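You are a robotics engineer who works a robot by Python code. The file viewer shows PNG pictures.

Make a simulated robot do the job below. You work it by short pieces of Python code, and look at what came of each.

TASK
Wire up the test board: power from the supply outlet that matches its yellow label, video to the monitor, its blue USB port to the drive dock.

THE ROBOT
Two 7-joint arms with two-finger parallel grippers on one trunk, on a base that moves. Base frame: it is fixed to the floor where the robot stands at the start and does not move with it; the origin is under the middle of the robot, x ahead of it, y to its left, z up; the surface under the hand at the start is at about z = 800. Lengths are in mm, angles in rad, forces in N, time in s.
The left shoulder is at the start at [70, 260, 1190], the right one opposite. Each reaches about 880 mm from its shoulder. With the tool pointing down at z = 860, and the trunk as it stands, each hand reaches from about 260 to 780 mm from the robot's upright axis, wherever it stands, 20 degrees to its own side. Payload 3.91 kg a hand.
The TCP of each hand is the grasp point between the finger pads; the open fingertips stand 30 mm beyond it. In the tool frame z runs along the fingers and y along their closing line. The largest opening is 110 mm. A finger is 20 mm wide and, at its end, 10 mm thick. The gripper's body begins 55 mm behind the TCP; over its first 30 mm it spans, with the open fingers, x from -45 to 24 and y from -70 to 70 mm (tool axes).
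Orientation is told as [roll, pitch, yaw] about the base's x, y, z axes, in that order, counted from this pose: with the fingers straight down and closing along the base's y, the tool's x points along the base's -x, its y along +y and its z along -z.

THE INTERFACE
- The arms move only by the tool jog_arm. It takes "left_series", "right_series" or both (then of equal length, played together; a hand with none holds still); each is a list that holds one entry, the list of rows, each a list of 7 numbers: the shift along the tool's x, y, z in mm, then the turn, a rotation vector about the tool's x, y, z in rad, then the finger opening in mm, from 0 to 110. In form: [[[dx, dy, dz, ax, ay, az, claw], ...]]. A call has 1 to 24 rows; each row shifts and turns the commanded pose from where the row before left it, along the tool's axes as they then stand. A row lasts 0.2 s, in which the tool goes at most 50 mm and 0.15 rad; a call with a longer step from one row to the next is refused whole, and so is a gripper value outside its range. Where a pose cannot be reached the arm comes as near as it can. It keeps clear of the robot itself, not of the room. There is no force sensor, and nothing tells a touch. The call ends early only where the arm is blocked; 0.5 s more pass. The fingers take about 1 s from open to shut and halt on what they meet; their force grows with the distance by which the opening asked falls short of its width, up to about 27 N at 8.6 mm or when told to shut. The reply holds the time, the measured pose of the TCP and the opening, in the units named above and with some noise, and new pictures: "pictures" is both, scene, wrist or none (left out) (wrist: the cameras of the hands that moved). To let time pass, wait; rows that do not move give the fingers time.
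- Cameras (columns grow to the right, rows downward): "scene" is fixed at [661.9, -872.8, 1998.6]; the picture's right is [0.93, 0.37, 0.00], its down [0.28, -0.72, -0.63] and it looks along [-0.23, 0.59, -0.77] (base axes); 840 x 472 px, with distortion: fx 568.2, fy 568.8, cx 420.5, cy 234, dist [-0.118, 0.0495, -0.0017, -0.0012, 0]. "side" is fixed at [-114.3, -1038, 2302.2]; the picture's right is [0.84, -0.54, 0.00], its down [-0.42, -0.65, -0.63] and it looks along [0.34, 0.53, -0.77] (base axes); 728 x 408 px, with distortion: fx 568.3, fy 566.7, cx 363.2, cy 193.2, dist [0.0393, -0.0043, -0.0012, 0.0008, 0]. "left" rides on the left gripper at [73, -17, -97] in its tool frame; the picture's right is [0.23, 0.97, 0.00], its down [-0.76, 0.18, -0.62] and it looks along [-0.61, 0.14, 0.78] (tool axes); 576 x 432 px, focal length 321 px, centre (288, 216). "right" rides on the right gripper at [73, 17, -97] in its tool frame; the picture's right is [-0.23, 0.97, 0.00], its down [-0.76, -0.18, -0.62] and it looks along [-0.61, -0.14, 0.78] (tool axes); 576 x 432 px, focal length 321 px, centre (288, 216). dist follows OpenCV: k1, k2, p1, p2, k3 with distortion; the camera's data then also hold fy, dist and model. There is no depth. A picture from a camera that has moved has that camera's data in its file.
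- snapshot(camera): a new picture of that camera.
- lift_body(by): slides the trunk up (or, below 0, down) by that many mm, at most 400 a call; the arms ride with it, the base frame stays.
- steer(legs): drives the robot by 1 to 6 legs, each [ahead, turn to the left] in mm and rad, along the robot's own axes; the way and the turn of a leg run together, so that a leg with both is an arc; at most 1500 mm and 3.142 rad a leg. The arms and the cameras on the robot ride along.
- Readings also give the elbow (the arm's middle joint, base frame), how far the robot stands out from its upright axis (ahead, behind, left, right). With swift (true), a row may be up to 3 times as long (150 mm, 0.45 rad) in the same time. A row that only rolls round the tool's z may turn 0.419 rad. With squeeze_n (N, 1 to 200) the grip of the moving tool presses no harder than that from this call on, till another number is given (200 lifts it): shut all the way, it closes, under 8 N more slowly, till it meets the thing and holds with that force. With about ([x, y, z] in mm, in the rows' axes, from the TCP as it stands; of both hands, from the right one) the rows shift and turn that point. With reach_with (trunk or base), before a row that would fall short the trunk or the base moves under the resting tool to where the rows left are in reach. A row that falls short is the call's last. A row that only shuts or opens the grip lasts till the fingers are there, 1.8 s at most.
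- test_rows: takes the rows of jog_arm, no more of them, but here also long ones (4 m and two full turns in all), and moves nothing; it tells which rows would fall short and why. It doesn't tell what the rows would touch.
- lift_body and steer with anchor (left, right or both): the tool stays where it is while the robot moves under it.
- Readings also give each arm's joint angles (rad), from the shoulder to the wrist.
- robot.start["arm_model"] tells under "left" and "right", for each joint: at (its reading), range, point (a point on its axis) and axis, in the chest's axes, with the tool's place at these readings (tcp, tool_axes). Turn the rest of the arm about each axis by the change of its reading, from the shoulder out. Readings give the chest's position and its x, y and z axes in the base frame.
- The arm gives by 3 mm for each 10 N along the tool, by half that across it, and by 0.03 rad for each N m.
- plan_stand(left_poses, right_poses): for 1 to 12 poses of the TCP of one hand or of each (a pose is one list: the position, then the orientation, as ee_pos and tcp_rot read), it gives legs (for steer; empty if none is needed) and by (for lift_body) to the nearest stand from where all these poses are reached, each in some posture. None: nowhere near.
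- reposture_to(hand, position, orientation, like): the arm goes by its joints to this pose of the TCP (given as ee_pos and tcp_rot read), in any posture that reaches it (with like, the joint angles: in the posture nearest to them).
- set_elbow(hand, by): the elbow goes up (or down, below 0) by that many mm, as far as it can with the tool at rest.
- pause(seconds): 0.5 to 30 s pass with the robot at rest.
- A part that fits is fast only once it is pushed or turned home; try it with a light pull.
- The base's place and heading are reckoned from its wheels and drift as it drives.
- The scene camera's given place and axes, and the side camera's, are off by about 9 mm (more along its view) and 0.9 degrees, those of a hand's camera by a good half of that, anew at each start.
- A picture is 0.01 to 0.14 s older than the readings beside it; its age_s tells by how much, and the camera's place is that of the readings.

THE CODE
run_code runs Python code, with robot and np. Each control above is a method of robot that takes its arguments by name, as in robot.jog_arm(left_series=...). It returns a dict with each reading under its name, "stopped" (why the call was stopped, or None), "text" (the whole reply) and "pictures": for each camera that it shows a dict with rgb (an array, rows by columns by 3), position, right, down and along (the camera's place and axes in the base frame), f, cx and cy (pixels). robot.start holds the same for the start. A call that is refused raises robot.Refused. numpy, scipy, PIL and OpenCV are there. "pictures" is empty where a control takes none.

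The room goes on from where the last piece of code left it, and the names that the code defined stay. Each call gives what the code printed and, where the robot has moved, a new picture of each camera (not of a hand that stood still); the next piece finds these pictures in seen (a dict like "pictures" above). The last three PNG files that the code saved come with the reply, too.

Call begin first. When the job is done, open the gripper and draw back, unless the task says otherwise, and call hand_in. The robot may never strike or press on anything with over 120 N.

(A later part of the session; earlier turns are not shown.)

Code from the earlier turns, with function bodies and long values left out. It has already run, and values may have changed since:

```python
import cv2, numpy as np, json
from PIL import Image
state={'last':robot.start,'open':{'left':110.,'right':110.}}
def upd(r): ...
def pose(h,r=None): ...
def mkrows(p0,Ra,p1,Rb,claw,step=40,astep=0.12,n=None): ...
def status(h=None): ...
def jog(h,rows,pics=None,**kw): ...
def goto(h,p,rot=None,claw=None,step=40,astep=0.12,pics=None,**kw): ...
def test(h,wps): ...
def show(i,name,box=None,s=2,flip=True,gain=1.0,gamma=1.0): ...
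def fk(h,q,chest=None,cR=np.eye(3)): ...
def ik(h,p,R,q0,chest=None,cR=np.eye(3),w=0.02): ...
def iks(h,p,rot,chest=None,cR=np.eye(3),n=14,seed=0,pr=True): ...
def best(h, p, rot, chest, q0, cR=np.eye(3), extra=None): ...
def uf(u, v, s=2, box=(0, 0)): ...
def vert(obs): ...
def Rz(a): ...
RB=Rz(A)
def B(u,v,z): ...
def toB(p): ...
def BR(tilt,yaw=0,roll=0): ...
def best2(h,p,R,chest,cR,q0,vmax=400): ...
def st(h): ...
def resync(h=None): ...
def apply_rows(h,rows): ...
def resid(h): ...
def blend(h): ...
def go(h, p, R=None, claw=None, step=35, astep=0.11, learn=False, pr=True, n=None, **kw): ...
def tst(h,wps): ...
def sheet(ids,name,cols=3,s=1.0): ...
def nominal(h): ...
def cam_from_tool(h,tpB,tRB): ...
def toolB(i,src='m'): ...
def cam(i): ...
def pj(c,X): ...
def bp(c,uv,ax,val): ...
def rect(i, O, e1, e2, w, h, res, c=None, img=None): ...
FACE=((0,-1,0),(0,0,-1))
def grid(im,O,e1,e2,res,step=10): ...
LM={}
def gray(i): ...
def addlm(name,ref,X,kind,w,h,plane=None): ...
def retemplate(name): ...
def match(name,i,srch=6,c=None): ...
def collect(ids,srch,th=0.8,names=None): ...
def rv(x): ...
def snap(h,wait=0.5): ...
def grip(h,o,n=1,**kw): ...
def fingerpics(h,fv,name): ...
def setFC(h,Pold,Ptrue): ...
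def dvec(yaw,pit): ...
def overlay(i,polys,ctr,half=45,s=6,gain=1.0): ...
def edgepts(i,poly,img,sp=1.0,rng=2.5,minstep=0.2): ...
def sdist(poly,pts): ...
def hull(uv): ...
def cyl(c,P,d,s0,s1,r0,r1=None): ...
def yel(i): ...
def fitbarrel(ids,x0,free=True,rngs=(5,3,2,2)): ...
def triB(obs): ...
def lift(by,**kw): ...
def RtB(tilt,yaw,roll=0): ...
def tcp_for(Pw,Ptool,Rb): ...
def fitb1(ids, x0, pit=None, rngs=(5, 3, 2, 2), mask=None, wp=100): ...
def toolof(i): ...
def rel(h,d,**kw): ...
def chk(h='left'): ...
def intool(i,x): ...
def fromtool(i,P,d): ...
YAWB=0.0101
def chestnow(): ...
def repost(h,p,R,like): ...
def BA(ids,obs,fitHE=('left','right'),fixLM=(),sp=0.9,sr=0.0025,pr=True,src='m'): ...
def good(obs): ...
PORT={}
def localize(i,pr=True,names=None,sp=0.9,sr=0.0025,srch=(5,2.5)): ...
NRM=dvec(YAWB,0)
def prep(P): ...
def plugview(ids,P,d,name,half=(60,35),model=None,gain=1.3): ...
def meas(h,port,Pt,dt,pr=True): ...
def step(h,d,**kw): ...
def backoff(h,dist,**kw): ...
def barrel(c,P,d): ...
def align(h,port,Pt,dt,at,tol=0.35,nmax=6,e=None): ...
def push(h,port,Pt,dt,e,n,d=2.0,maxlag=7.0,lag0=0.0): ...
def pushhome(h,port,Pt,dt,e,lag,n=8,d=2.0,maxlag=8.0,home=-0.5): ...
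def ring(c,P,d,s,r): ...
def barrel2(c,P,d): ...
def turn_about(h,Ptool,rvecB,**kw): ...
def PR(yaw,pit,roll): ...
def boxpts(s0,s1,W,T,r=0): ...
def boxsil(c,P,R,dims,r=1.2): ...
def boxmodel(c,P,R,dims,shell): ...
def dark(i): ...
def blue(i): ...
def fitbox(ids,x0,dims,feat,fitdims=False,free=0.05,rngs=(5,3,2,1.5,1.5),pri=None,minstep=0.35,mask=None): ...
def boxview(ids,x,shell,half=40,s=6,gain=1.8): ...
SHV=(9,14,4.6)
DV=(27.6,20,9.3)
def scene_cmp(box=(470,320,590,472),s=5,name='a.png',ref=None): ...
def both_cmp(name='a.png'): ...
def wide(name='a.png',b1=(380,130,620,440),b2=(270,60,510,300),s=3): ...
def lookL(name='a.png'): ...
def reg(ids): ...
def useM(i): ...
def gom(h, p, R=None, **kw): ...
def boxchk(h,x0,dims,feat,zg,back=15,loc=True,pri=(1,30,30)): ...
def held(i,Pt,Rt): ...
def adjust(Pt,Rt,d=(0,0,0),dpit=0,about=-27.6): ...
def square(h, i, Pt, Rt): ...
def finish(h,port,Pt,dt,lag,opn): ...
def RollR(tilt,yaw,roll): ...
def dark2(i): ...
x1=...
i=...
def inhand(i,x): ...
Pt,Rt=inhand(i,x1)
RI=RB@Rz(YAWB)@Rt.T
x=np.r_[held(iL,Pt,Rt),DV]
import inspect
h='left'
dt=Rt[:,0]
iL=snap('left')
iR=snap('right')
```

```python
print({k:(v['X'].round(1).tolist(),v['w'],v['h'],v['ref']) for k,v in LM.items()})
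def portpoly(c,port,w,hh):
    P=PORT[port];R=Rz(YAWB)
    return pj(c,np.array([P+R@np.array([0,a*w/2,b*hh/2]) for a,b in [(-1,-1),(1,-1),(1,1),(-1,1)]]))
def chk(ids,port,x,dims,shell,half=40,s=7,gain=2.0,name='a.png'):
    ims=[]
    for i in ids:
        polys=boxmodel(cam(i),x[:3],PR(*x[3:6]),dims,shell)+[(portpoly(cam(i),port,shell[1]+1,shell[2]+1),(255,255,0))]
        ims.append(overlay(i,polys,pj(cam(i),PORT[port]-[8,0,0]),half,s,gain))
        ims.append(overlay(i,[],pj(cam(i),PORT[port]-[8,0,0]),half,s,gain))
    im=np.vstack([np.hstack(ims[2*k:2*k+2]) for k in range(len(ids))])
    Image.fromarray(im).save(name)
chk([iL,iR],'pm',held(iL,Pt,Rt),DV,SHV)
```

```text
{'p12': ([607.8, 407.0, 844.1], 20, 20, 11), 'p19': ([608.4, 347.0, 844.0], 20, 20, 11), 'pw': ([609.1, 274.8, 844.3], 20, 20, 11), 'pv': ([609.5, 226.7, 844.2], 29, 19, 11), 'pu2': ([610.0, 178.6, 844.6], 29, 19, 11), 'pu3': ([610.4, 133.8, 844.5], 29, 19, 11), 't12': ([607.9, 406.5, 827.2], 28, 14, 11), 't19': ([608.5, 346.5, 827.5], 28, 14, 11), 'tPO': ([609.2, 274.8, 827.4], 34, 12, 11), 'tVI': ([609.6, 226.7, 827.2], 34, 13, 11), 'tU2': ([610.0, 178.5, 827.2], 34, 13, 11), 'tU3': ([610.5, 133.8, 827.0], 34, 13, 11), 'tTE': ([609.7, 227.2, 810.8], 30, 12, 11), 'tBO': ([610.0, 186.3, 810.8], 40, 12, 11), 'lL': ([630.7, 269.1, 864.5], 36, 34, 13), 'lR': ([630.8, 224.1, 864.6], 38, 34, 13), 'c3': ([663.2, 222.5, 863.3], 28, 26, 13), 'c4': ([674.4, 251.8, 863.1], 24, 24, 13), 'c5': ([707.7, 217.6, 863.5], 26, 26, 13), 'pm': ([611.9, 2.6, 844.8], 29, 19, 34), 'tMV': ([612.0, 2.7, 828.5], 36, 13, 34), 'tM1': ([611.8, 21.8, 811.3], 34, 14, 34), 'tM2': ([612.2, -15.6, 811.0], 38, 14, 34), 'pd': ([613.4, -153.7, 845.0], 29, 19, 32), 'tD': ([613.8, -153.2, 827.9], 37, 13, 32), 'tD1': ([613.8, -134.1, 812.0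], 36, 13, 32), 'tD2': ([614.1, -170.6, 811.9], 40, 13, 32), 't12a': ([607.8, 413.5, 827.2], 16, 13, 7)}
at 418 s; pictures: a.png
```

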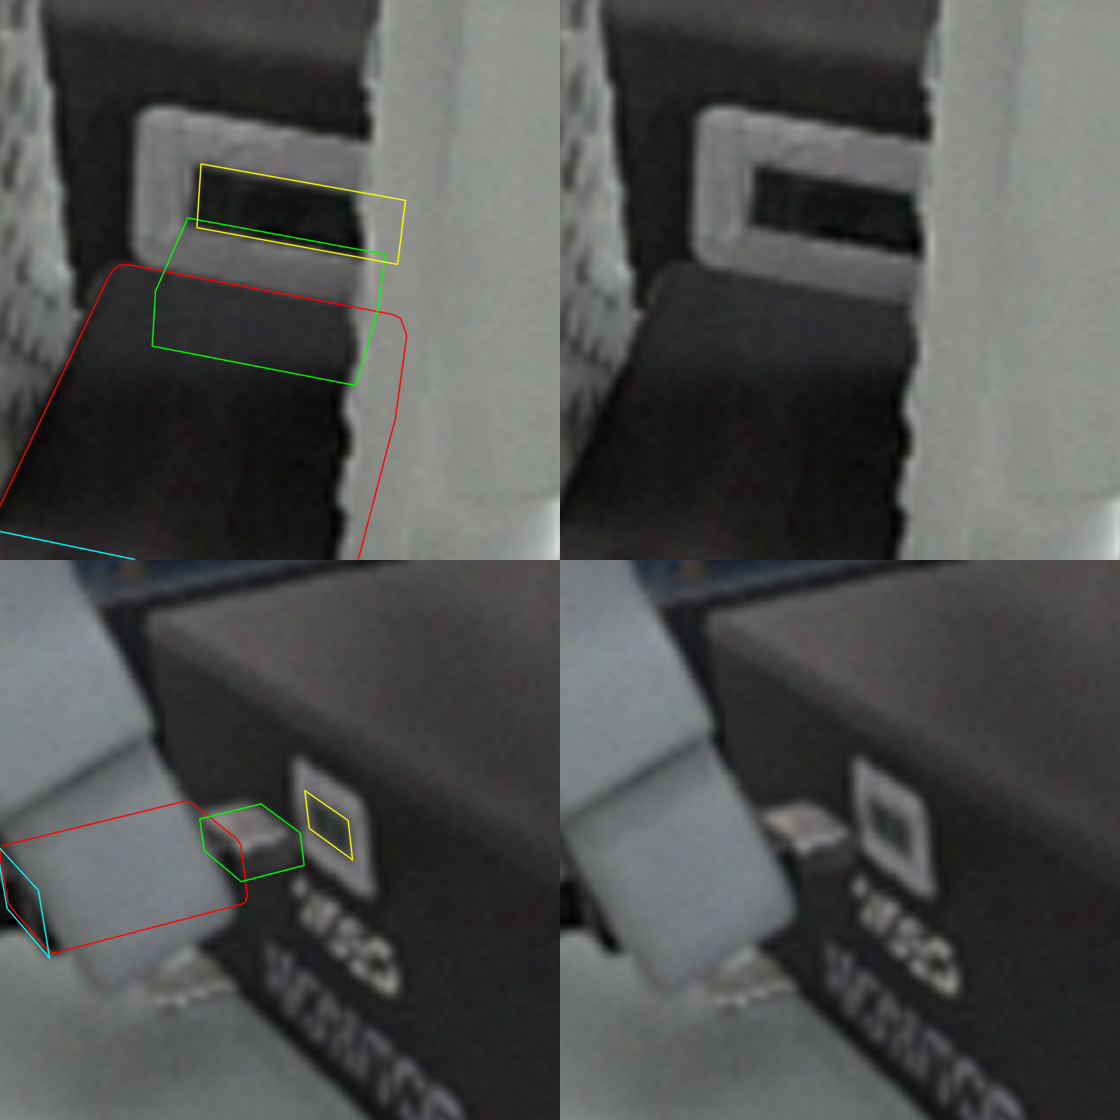

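```python
addlm('pmL',34,LM['pm']['X']+Rz(YAWB)@np.array([0,7,3.0]),FACE,16,12)
addlm('tMR',34,LM['tM2']['X']+Rz(YAWB)@np.array([0,-15,0]),FACE,13,14)
for n in ['pmL','tMR']: print(n,match(n,iL,3))
localize(iL)
x=fromtool(iL,Pt,dt);print(prep(x[:3]-PORT['pm']))
ims=[cv2.resize(np.clip(LM[n]['T']*(2 if LM[n]['T'].max()>2 else 510),0,255).astype(np.uint8),(300,260)) for n in ['pmL','tMR']]
Image.fromarray(np.hstack(ims)).save('a.png')
```

```text
pmL (array([292.7, 216.9]), 0.9832856059074402)
tMR (array([225.6, 148.4]), 0.9768771529197693)
 loc 163 left ['pu3', 'tU3', 'pmL', 'tMR'] maxerr 0.06 d [ 0.4 -1.4  0.1] [-1.3  0.4 -2.1]
[-16.3  -0.7   0.8]
at 418 s; pictures: a.png
```

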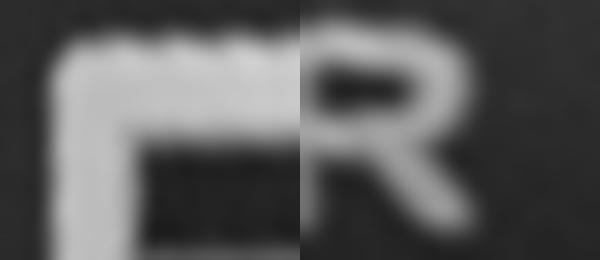

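```python
e=align(h,'pm',Pt,dt,-11.5,tol=.3)
iL=snap('left');localize(iL);iR=snap('right');localize(iR)
chk([iL,iR],'pm',held(iL,Pt,Rt),DV,SHV)
```

```text
shoulder-port [-16.36  -0.7    0.75] yaw 0.002 pit 0.002 nLM 4 meas-cmd [-0.75 -1.08 -1.05]
  shoulder-port [-11.08   0.34   0.14] yaw 0.004 pit 0.001 nLM 3 meas-cmd [-0.53 -1.73 -1.  ]
  shoulder-port [-12.08   1.07  -0.12] yaw 0.004 pit 0.001 nLM 3 meas-cmd [-0.36 -1.06  0.1 ]
  shoulder-port [-11.7    0.11   0.61] yaw 0.004 pit 0.002 nLM 3 meas-cmd [-1.33 -1.23 -0.48]
  shoulder-port [-11.5   -0.01   0.34] yaw 0.004 pit 0.002 nLM 3 meas-cmd [-1.29 -1.29 -0.36]
  shoulder-port [-11.36  -0.14  -0.96] yaw 0.004 pit 0.003 nLM 3 meas-cmd [-1.96 -1.69 -2.02]
  shoulder-port [-11.14  -0.09  -0.15] yaw 0.003 pit 0.002 nLM 3 meas-cmd [-0.35 -0.02 -1.29]
 loc 172 left ['pu3', 'tU3', 'tMR'] maxerr 0.06 d [ 0.2 -1.6  0.1] [-0.2  0.2 -0.9]
 loc 173 right ['pd', 'tD', 'tD1', 'tD2'] maxerr 0.38 d [ 0.5 -0.5 -0.6] [-2.6 -1.5 -0.7]
at 425 s; pictures: scene, left, side, a.png
```

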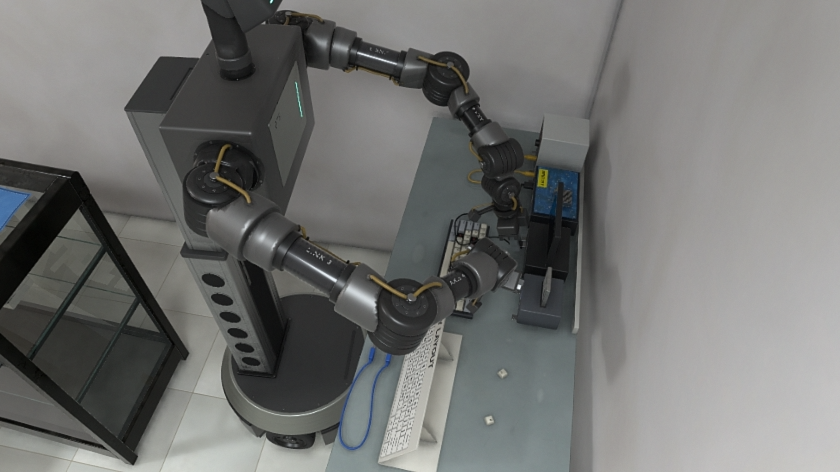

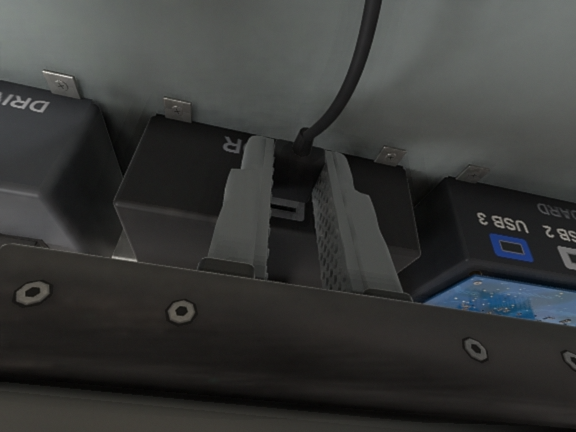

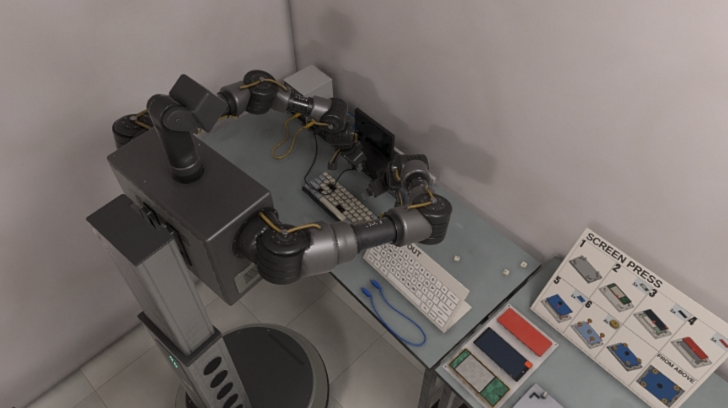

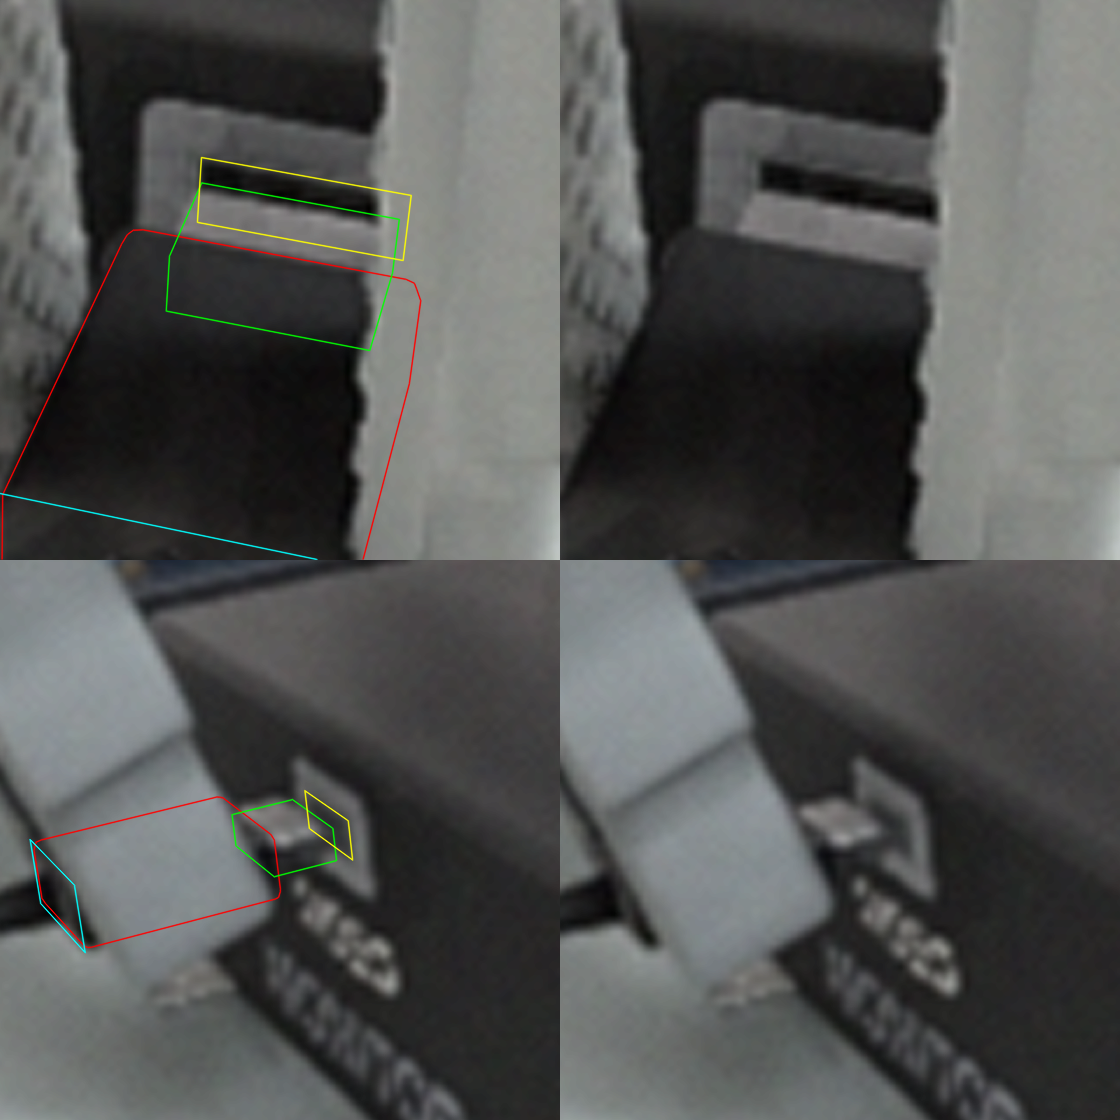

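```python
for k in range(2):
    step(h,[1.5,-0.6*e[1],-0.6*e[2]],step=2);i,e=meas(h,'pm',Pt,dt,False)
i,e,lag=push(h,'pm',Pt,dt,e,3,maxlag=4)
iR=snap('right');localize(iR)
chk([i,iR],'pm',held(i,Pt,Rt),DV,SHV)
```

```text
shoulder-port [-10.19   1.05  -0.49] yaw 0.004 pit 0.002 nLM 3 meas-cmd [-1.29  0.24 -1.88]
  shoulder-port [-8.68  0.6   0.07] yaw 0.004 pit -0.001 nLM 3 meas-cmd [-1.51 -1.18 -2.28]
  shoulder-port [-7.27  0.77  0.05] yaw 0.003 pit -0.003 nLM 3 meas-cmd [-1.03 -0.28 -1.88]
    lag 0.6
  shoulder-port [-6.22  0.57  0.09] yaw 0.002 pit -0.002 nLM 3 meas-cmd [-2.03 -0.97 -1.18]
    lag 1.5
  shoulder-port [-5.23  0.22  0.06] yaw 0.003 pit -0.004 nLM 3 meas-cmd [-2.81 -0.37 -2.88]
    lag 2.5
 loc 179 right ['pd', 'tD', 'tD1', 'tD2'] maxerr 0.38 d [ 0.2 -0.3 -0.1] [-2.3 -1.2 -0.7]
at 431 s; pictures: scene, left, side, a.png
```

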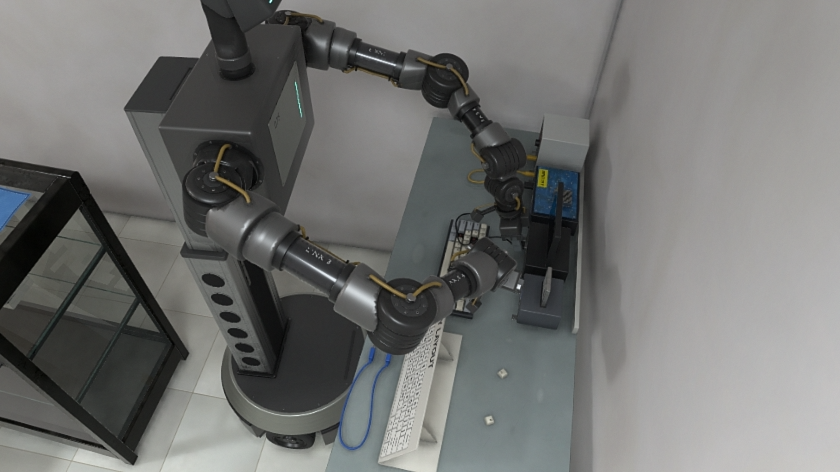

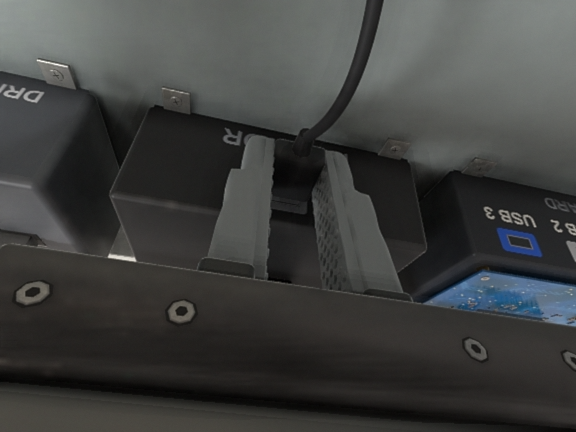

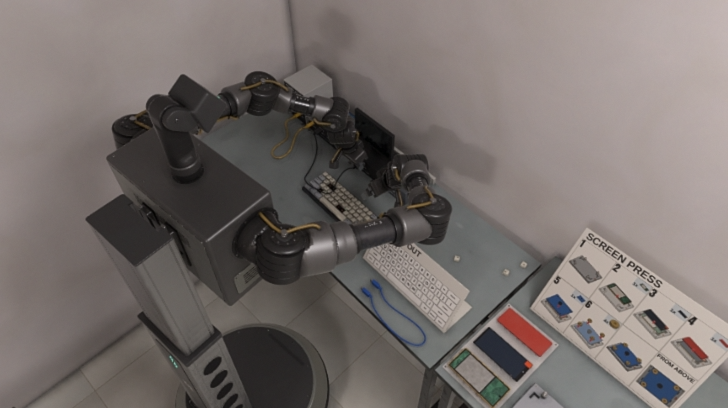

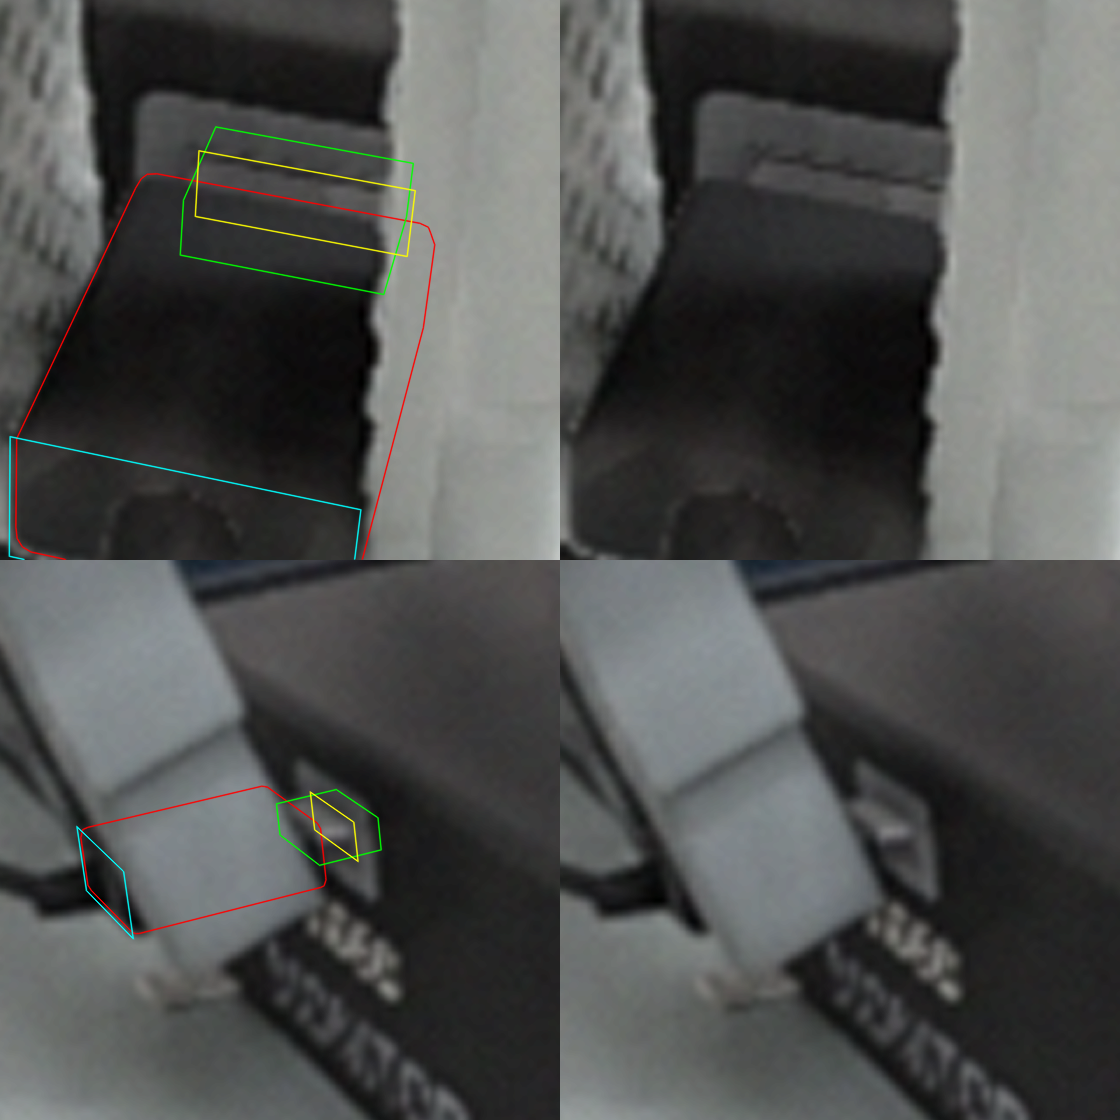

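```python
i,e,lag=pushhome(h,'pm',Pt,dt,e,lag,maxlag=8.5,home=-1.2)
iR=snap('right');localize(iR)
chk([i,iR],'pm',held(i,Pt,Rt),DV,SHV)
```

```text
shoulder-port [-4.42  0.04  0.07] yaw 0.002 pit -0.006 nLM 3 meas-cmd [-4.4  -1.56 -1.48]
    lag 3.7
  shoulder-port [-3.33 -0.07  0.05] yaw 0.002 pit -0.009 nLM 3 meas-cmd [-6.24 -0.58 -1.58]
    lag 4.7
  shoulder-port [-0.24 -0.    0.11] yaw 0.000 pit -0.007 nLM 3 meas-cmd [-3.94 -1.61 -1.28]
    lag 3.6
  shoulder-port [0.48 0.   0.12] yaw 0.001 pit -0.009 nLM 3 meas-cmd [-5.62 -0.86 -1.28]
    lag 4.8
  shoulder-port [0.42 0.03 0.21] yaw -0.002 pit -0.012 nLM 3 meas-cmd [-7.5  -0.79 -1.18]
    lag 6.9
 loc 185 right ['pd', 'tD', 'tD1', 'tD2'] maxerr 0.35 d [ 0.5 -0.4  0.2] [-2.2 -1.7 -0.8]
at 437 s; pictures: scene, left, side, a.png
```

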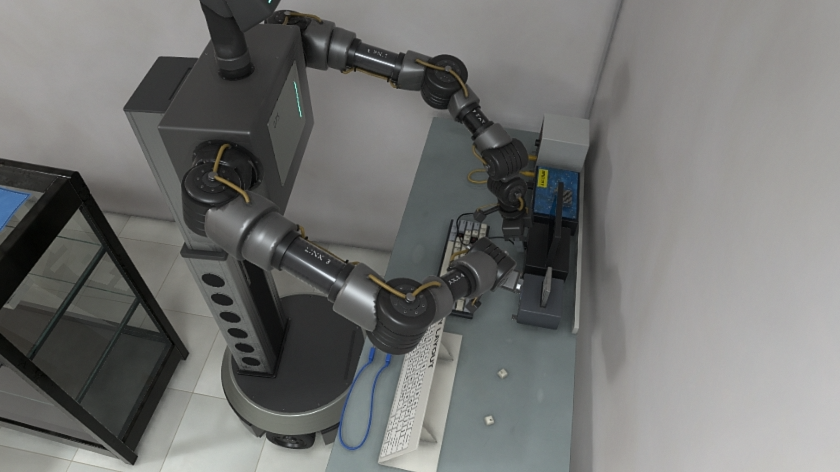

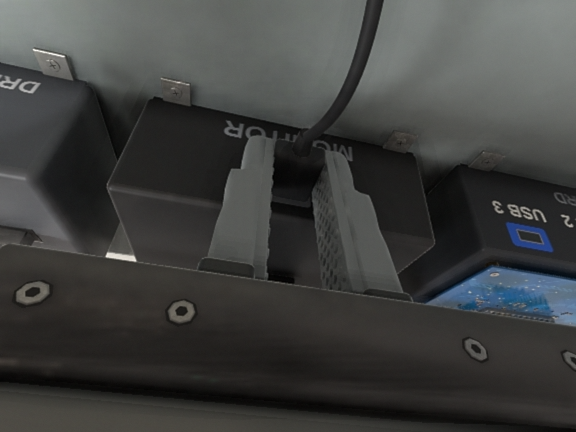

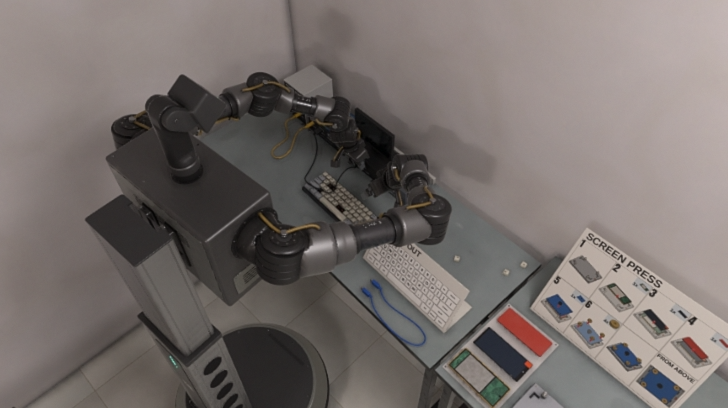

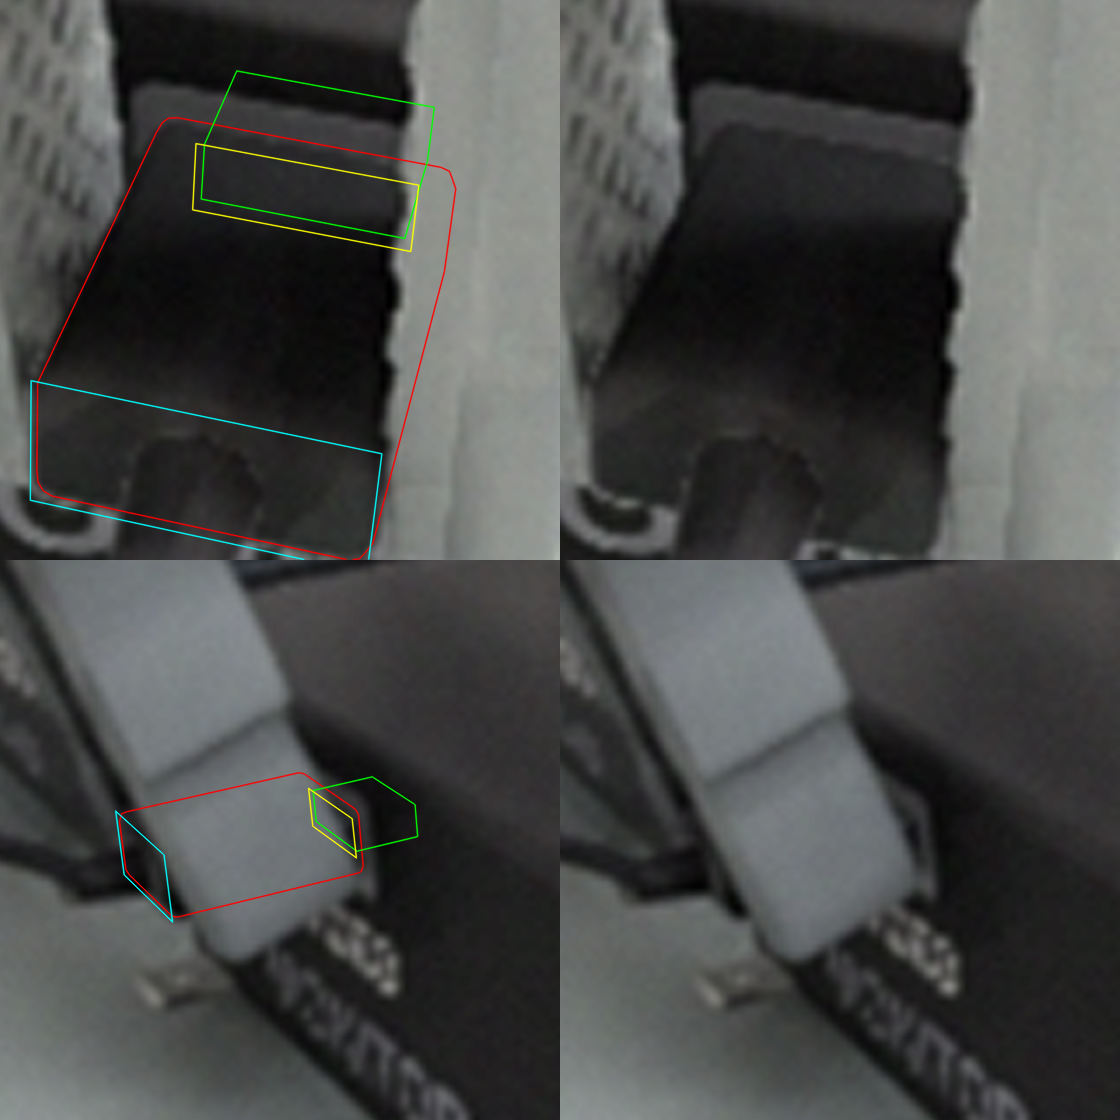

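```python
ok=finish(h,'pm',Pt,dt,lag,28);print(ok)
iL=snap('left');localize(iL);iR=snap('right');localize(iR)
chk([iL,iR],'pm',np.r_[PORT['pm'],YAWB,0,0],DV,SHV,half=50,s=5)
```

```text
shoulder-port [ 0.5  -0.03  0.04] yaw 0.003 pit 0.004 nLM 3 meas-cmd [-0.63 -0.9  -1.58]
  shoulder-port [0.36 0.04 0.16] yaw 0.001 pit 0.008 nLM 3 meas-cmd [ 1.08 -0.78 -1.68]
  shoulder-port [0.43 0.   0.12] yaw 0.002 pit -0.000 nLM 3 meas-cmd [-1.12 -0.81 -1.48]
left opening 27.7
left cmd [578.8   0.5 903.3] res [-0.8 -1.6 -0.7] mrad [ 1.9 -0.1  2.3] open 27.7 elb [ 349.9  163.3 1234.2] q [1.46, 0.06, -1.87, 1.08, -1.06, -0.22, 2.49] cz 1285.6
True
 loc 189 left ['pu3', 'tU2', 'tU3', 'tMR'] maxerr 0.02 d [0.8 0.3 0.8] [ 0.2 -0.7  0.3]
 loc 190 right ['pd', 'tD', 'tD1', 'tD2'] maxerr 0.43 d [ 0.1 -0.8 -0.2] [-2.6 -1.3 -0.8]
at 443 s; pictures: scene, left, side, a.png
```

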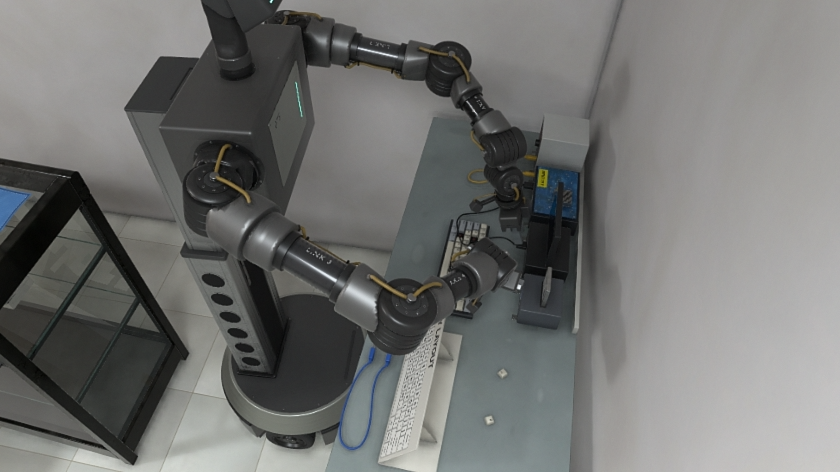

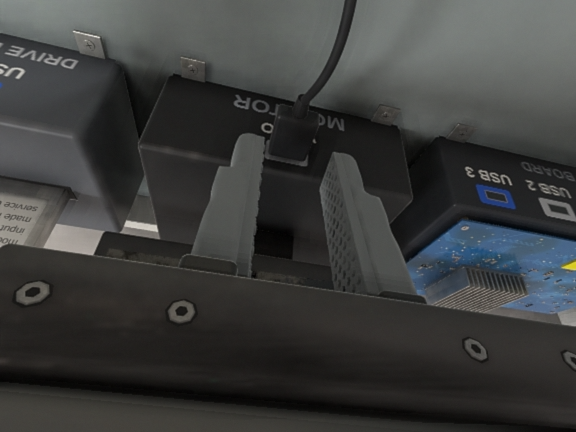

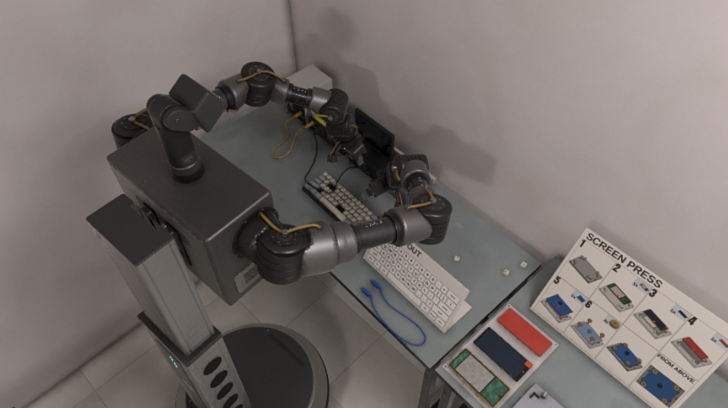

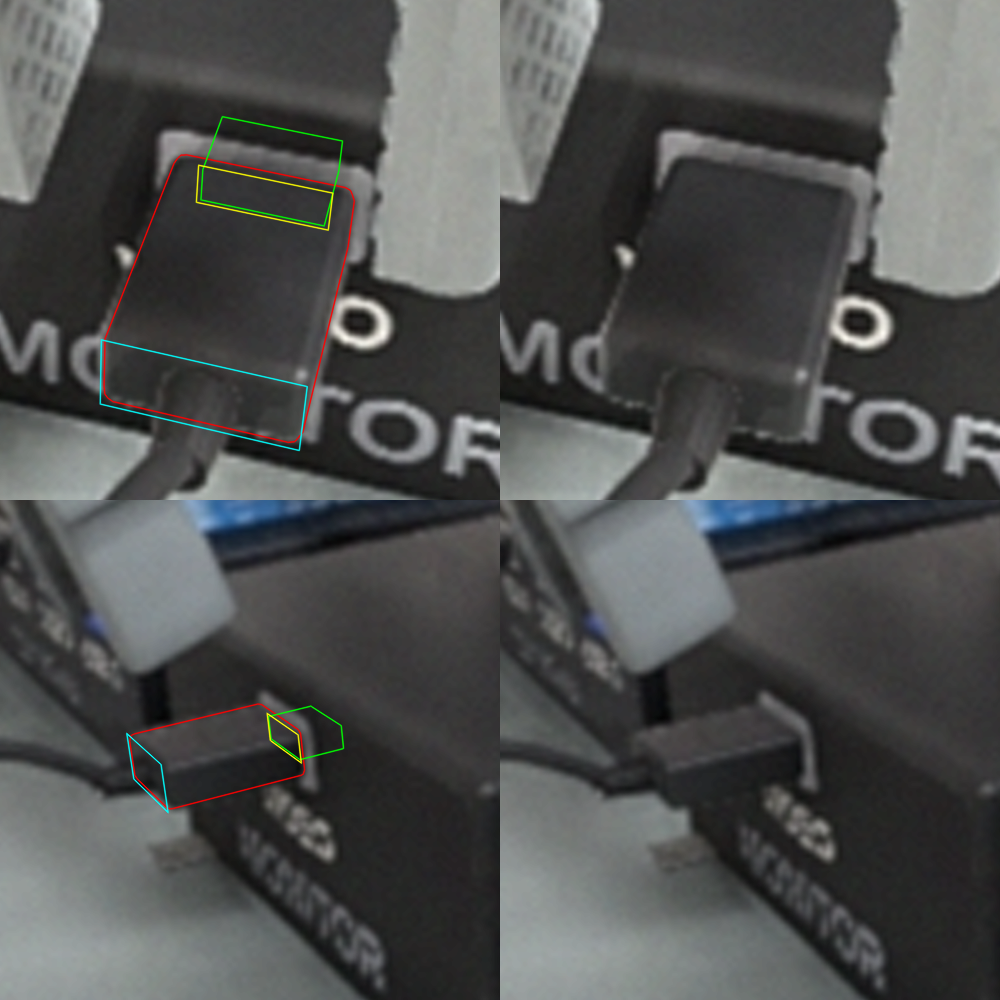

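```python
rel('left',[-40,0,100]);rel('right',[-30,0,130])
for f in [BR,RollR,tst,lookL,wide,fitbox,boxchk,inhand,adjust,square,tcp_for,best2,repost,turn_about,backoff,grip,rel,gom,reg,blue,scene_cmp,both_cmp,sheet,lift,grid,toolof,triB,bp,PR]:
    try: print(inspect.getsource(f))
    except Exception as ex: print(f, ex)
```

```text
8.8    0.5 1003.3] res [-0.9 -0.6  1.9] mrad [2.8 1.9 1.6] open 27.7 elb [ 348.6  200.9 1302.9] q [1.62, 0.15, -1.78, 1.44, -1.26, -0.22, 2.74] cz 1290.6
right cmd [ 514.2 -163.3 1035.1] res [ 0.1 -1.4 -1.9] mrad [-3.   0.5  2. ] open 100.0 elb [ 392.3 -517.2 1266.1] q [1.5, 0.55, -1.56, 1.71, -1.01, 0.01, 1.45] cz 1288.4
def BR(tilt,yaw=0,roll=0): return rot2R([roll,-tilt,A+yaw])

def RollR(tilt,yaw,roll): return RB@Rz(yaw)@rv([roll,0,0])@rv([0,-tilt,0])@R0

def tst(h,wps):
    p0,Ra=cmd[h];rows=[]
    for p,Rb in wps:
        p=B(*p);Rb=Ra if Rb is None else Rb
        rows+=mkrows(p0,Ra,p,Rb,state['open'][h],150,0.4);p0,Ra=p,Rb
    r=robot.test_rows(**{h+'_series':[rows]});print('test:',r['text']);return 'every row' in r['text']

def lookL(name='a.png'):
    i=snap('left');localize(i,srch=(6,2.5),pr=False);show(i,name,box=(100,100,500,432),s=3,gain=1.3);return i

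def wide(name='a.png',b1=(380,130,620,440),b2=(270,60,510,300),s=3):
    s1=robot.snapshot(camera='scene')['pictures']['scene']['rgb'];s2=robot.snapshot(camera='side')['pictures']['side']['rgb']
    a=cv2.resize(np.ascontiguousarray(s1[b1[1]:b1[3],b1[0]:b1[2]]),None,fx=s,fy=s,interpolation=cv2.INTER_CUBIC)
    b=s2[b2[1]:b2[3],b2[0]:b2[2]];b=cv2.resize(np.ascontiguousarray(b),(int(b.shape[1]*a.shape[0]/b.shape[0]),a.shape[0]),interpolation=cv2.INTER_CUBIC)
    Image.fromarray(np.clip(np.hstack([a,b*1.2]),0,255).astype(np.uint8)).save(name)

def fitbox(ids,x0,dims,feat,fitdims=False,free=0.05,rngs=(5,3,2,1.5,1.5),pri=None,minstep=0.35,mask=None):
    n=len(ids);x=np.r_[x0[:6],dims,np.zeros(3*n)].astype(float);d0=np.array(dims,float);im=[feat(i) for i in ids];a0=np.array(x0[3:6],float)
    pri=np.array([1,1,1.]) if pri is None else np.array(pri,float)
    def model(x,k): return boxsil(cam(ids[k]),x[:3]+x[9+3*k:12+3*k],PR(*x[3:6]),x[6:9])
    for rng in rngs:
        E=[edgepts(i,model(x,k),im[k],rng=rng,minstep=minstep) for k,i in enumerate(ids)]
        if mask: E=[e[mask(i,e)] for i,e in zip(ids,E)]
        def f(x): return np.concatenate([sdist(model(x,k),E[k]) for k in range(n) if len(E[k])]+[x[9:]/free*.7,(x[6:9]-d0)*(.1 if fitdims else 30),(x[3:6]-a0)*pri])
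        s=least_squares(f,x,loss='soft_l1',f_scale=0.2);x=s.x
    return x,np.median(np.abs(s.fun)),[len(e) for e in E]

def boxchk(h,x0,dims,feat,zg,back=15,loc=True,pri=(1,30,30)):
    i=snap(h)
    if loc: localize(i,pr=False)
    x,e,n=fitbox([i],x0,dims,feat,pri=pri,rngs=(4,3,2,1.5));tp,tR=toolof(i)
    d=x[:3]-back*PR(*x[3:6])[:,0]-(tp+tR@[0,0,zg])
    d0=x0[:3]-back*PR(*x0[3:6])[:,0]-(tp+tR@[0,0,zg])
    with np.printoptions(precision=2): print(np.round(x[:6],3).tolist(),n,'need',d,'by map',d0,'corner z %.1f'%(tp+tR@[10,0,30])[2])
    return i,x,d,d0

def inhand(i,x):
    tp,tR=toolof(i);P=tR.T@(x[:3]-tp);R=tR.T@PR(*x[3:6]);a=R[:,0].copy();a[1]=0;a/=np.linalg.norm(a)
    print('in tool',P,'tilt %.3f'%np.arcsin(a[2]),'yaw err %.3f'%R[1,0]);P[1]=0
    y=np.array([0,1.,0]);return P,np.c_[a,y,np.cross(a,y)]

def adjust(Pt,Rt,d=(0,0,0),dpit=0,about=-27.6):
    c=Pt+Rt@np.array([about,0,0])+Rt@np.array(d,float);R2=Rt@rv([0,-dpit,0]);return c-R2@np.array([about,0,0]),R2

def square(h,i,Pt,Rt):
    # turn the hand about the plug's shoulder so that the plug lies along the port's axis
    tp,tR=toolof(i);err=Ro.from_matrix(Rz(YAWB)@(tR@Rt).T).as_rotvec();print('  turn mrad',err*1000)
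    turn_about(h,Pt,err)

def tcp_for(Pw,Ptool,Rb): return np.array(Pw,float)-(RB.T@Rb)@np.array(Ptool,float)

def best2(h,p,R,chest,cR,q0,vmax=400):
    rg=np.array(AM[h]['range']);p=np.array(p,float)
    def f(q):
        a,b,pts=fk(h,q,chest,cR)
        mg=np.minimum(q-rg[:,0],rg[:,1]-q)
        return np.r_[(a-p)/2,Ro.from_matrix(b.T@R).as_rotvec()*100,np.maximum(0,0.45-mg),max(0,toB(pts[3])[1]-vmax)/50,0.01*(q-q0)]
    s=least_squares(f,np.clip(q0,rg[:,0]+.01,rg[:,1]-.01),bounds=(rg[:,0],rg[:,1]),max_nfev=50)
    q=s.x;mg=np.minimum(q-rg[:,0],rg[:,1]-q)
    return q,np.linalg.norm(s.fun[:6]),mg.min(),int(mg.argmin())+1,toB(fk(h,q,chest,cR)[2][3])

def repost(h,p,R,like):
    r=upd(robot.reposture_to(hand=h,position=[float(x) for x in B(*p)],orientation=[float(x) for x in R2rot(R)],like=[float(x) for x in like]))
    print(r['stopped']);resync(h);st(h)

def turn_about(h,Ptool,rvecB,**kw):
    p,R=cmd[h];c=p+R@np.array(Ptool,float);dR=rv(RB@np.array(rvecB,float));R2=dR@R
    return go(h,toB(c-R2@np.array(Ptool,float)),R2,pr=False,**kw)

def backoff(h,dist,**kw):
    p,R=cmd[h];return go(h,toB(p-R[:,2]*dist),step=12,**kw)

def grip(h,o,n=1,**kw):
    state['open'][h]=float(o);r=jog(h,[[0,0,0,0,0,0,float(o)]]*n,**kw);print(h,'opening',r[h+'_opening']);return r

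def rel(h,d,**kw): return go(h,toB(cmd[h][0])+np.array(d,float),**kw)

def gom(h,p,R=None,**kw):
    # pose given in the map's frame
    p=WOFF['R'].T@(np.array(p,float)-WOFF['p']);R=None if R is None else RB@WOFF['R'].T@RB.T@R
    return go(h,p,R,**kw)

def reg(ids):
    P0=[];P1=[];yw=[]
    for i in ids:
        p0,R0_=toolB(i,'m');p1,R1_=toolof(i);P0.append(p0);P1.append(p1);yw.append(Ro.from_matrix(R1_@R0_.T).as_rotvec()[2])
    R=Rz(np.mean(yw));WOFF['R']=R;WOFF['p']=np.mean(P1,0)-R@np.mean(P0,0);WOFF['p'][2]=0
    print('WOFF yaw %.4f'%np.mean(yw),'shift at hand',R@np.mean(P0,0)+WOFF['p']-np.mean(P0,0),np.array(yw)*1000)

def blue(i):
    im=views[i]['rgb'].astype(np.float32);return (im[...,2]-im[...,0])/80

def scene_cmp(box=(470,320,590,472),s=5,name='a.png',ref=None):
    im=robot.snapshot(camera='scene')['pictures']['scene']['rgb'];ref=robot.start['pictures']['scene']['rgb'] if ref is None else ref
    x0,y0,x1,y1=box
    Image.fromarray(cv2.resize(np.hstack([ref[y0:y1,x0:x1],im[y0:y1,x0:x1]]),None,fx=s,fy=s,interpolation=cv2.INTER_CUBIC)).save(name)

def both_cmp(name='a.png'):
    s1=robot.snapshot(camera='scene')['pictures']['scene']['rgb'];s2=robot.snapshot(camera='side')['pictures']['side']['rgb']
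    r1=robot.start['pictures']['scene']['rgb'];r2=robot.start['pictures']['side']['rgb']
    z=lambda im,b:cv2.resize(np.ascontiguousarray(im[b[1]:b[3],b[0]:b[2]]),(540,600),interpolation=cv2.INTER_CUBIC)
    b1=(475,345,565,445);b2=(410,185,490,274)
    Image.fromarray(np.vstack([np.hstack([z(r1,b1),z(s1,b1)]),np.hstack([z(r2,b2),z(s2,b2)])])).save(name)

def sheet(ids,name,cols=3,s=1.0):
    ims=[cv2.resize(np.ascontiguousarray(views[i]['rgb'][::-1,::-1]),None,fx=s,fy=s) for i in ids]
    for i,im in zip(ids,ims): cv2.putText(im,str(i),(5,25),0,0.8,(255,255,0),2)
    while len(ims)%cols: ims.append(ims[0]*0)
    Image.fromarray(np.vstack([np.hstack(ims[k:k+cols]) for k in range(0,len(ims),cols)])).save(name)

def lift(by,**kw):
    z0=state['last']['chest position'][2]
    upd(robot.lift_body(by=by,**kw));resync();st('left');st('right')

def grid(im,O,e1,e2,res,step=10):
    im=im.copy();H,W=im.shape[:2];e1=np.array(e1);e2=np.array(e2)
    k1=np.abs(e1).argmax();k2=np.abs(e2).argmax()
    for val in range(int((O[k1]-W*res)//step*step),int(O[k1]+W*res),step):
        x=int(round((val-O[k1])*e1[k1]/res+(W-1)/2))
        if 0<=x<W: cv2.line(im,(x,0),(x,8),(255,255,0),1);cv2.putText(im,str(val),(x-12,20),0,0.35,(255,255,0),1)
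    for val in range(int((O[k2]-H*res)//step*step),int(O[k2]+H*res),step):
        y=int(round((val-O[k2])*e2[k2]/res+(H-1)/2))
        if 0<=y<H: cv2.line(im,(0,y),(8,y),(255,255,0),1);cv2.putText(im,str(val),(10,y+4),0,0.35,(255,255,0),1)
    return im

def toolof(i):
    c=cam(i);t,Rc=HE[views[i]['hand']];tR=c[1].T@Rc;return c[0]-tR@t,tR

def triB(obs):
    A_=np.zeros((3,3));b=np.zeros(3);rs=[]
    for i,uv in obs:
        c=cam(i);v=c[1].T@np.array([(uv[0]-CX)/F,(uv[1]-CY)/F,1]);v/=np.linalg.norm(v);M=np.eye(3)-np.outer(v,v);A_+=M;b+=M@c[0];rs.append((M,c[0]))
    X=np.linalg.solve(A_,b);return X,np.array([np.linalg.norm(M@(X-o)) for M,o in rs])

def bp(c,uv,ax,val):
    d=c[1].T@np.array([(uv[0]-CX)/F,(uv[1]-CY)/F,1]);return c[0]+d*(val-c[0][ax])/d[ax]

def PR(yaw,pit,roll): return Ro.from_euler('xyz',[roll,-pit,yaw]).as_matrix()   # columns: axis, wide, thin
at 446 s; pictures: scene, right, left, side
```

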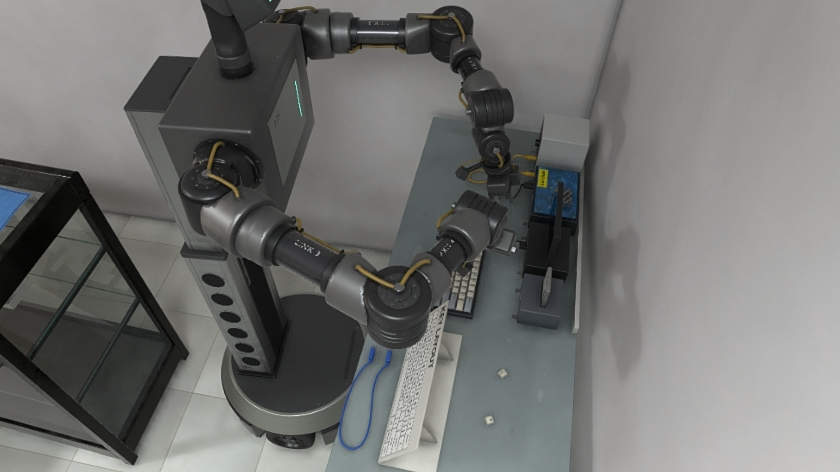

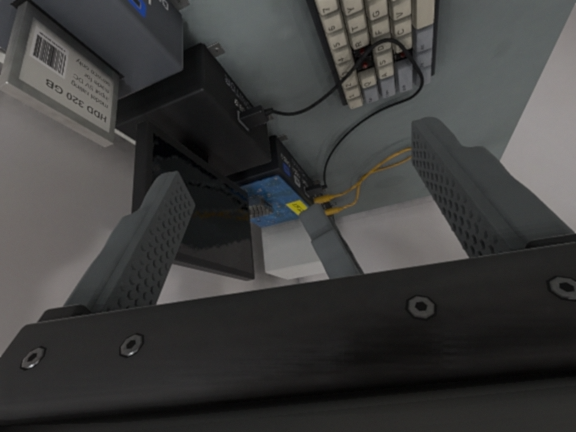

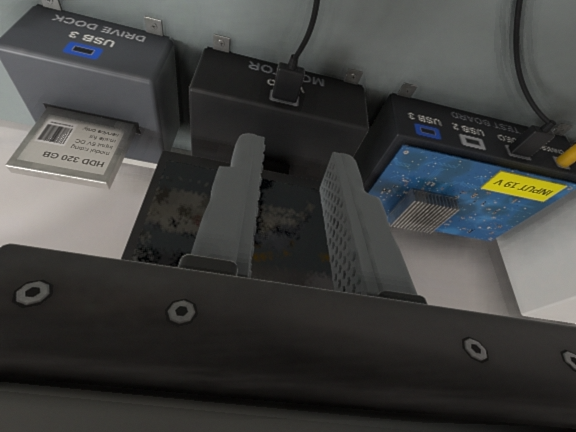

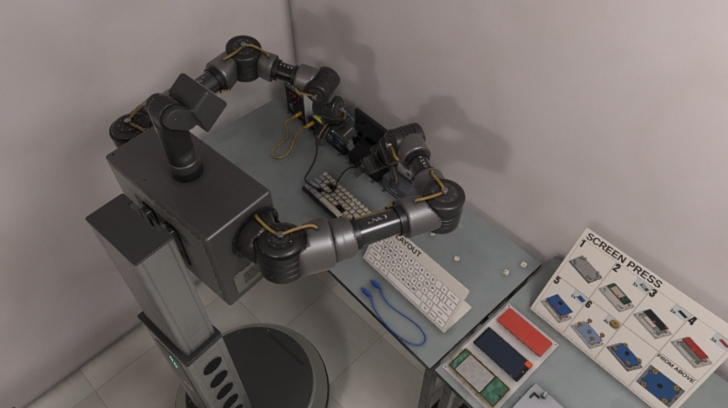

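```python
q0=np.array(state['last']['right_joint angles'])
for p,R in [((300,-380,950),BR(.1,1.57)),((320,-380,830),BR(.1,1.57)),((280,-380,830),BR(.1,1.57)),((320,-380,1400),BR(.95,1.57)),((300,-400,950),BR(.5,1.57)),((300,-380,950),BR(.1,0.6)),((300,-380,950),BR(.1,2.2))]:
    print(p,best2('right',B(*p),R,*chestnow(),q0))
tst('right',[((400,-250,1080),BR(.3,1.5)),((300,-380,1020),BR(.1,1.57)),((300,-380,900),BR(.1,1.57)),((300,-380,830),BR(.1,1.57))])
```

```text
(300, -380, 950) (array([ 1.7,  0.8, -2.2,  2.5, -1.1, -0.3,  1.6]), np.float64(0.004197828846582679), np.float64(0.0548620249330285), 4, array([ 338.3, -619. , 1307.2]))
(320, -380, 830) (array([ 1.2,  0.9, -1.9,  2.1, -1. , -0.5,  1.2]), np.float64(0.0005209678242030325), np.float64(0.39635506051008784), 4, array([ 317.3, -624.5, 1188.9]))
(280, -380, 830) (array([ 1.2,  0.9, -2. ,  2.2, -1. , -0.6,  1.3]), np.float64(0.0015041649829192294), np.float64(0.28699017435013197), 4, array([ 311.1, -628.1, 1180.9]))
(320, -380, 1400) (array([ 2.3,  1.3, -1.4,  2.1, -1. ,  1. ,  1.7]), np.float64(0.0006173331395611688), np.float64(0.38718629239384095), 4, array([ 168.9, -732.3, 1377.2]))
(300, -400, 950) (array([ 1.5,  1.3, -1.9,  2.3, -0.8, -0.1,  1. ]), np.float64(0.0037952877168815954), np.float64(0.16465368335251007), 4, array([ 205.4, -727. , 1262.8]))
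(300, -380, 950) (array([ 1.7,  0.8, -2.2,  2.5, -1.1, -0.5,  2.7]), np.float64(0.008003817800508352), np.float64(0.0016301147813790884), 4, array([ 354.2, -596.1, 1313. ]))
(300, -380, 950) (array([ 1.7,  0.8, -2.2,  2.4, -1.1, -0.2,  1. ]), np.float64(0.003841637862583883), np.float64(0.09132155128414743), 4, array([ 342.2, -613.5, 1310.6]))
test: right hand would fall short: row 4 (row 4: joint 3, 4 at its end (1 is at the shoulder); short by 15.0 mm and 0.017 rad; another posture of the arm reaches the last pose; with reach_with the robot looks for a place from which the rows are in reach)
at 446 s; pictures: scene, side
```

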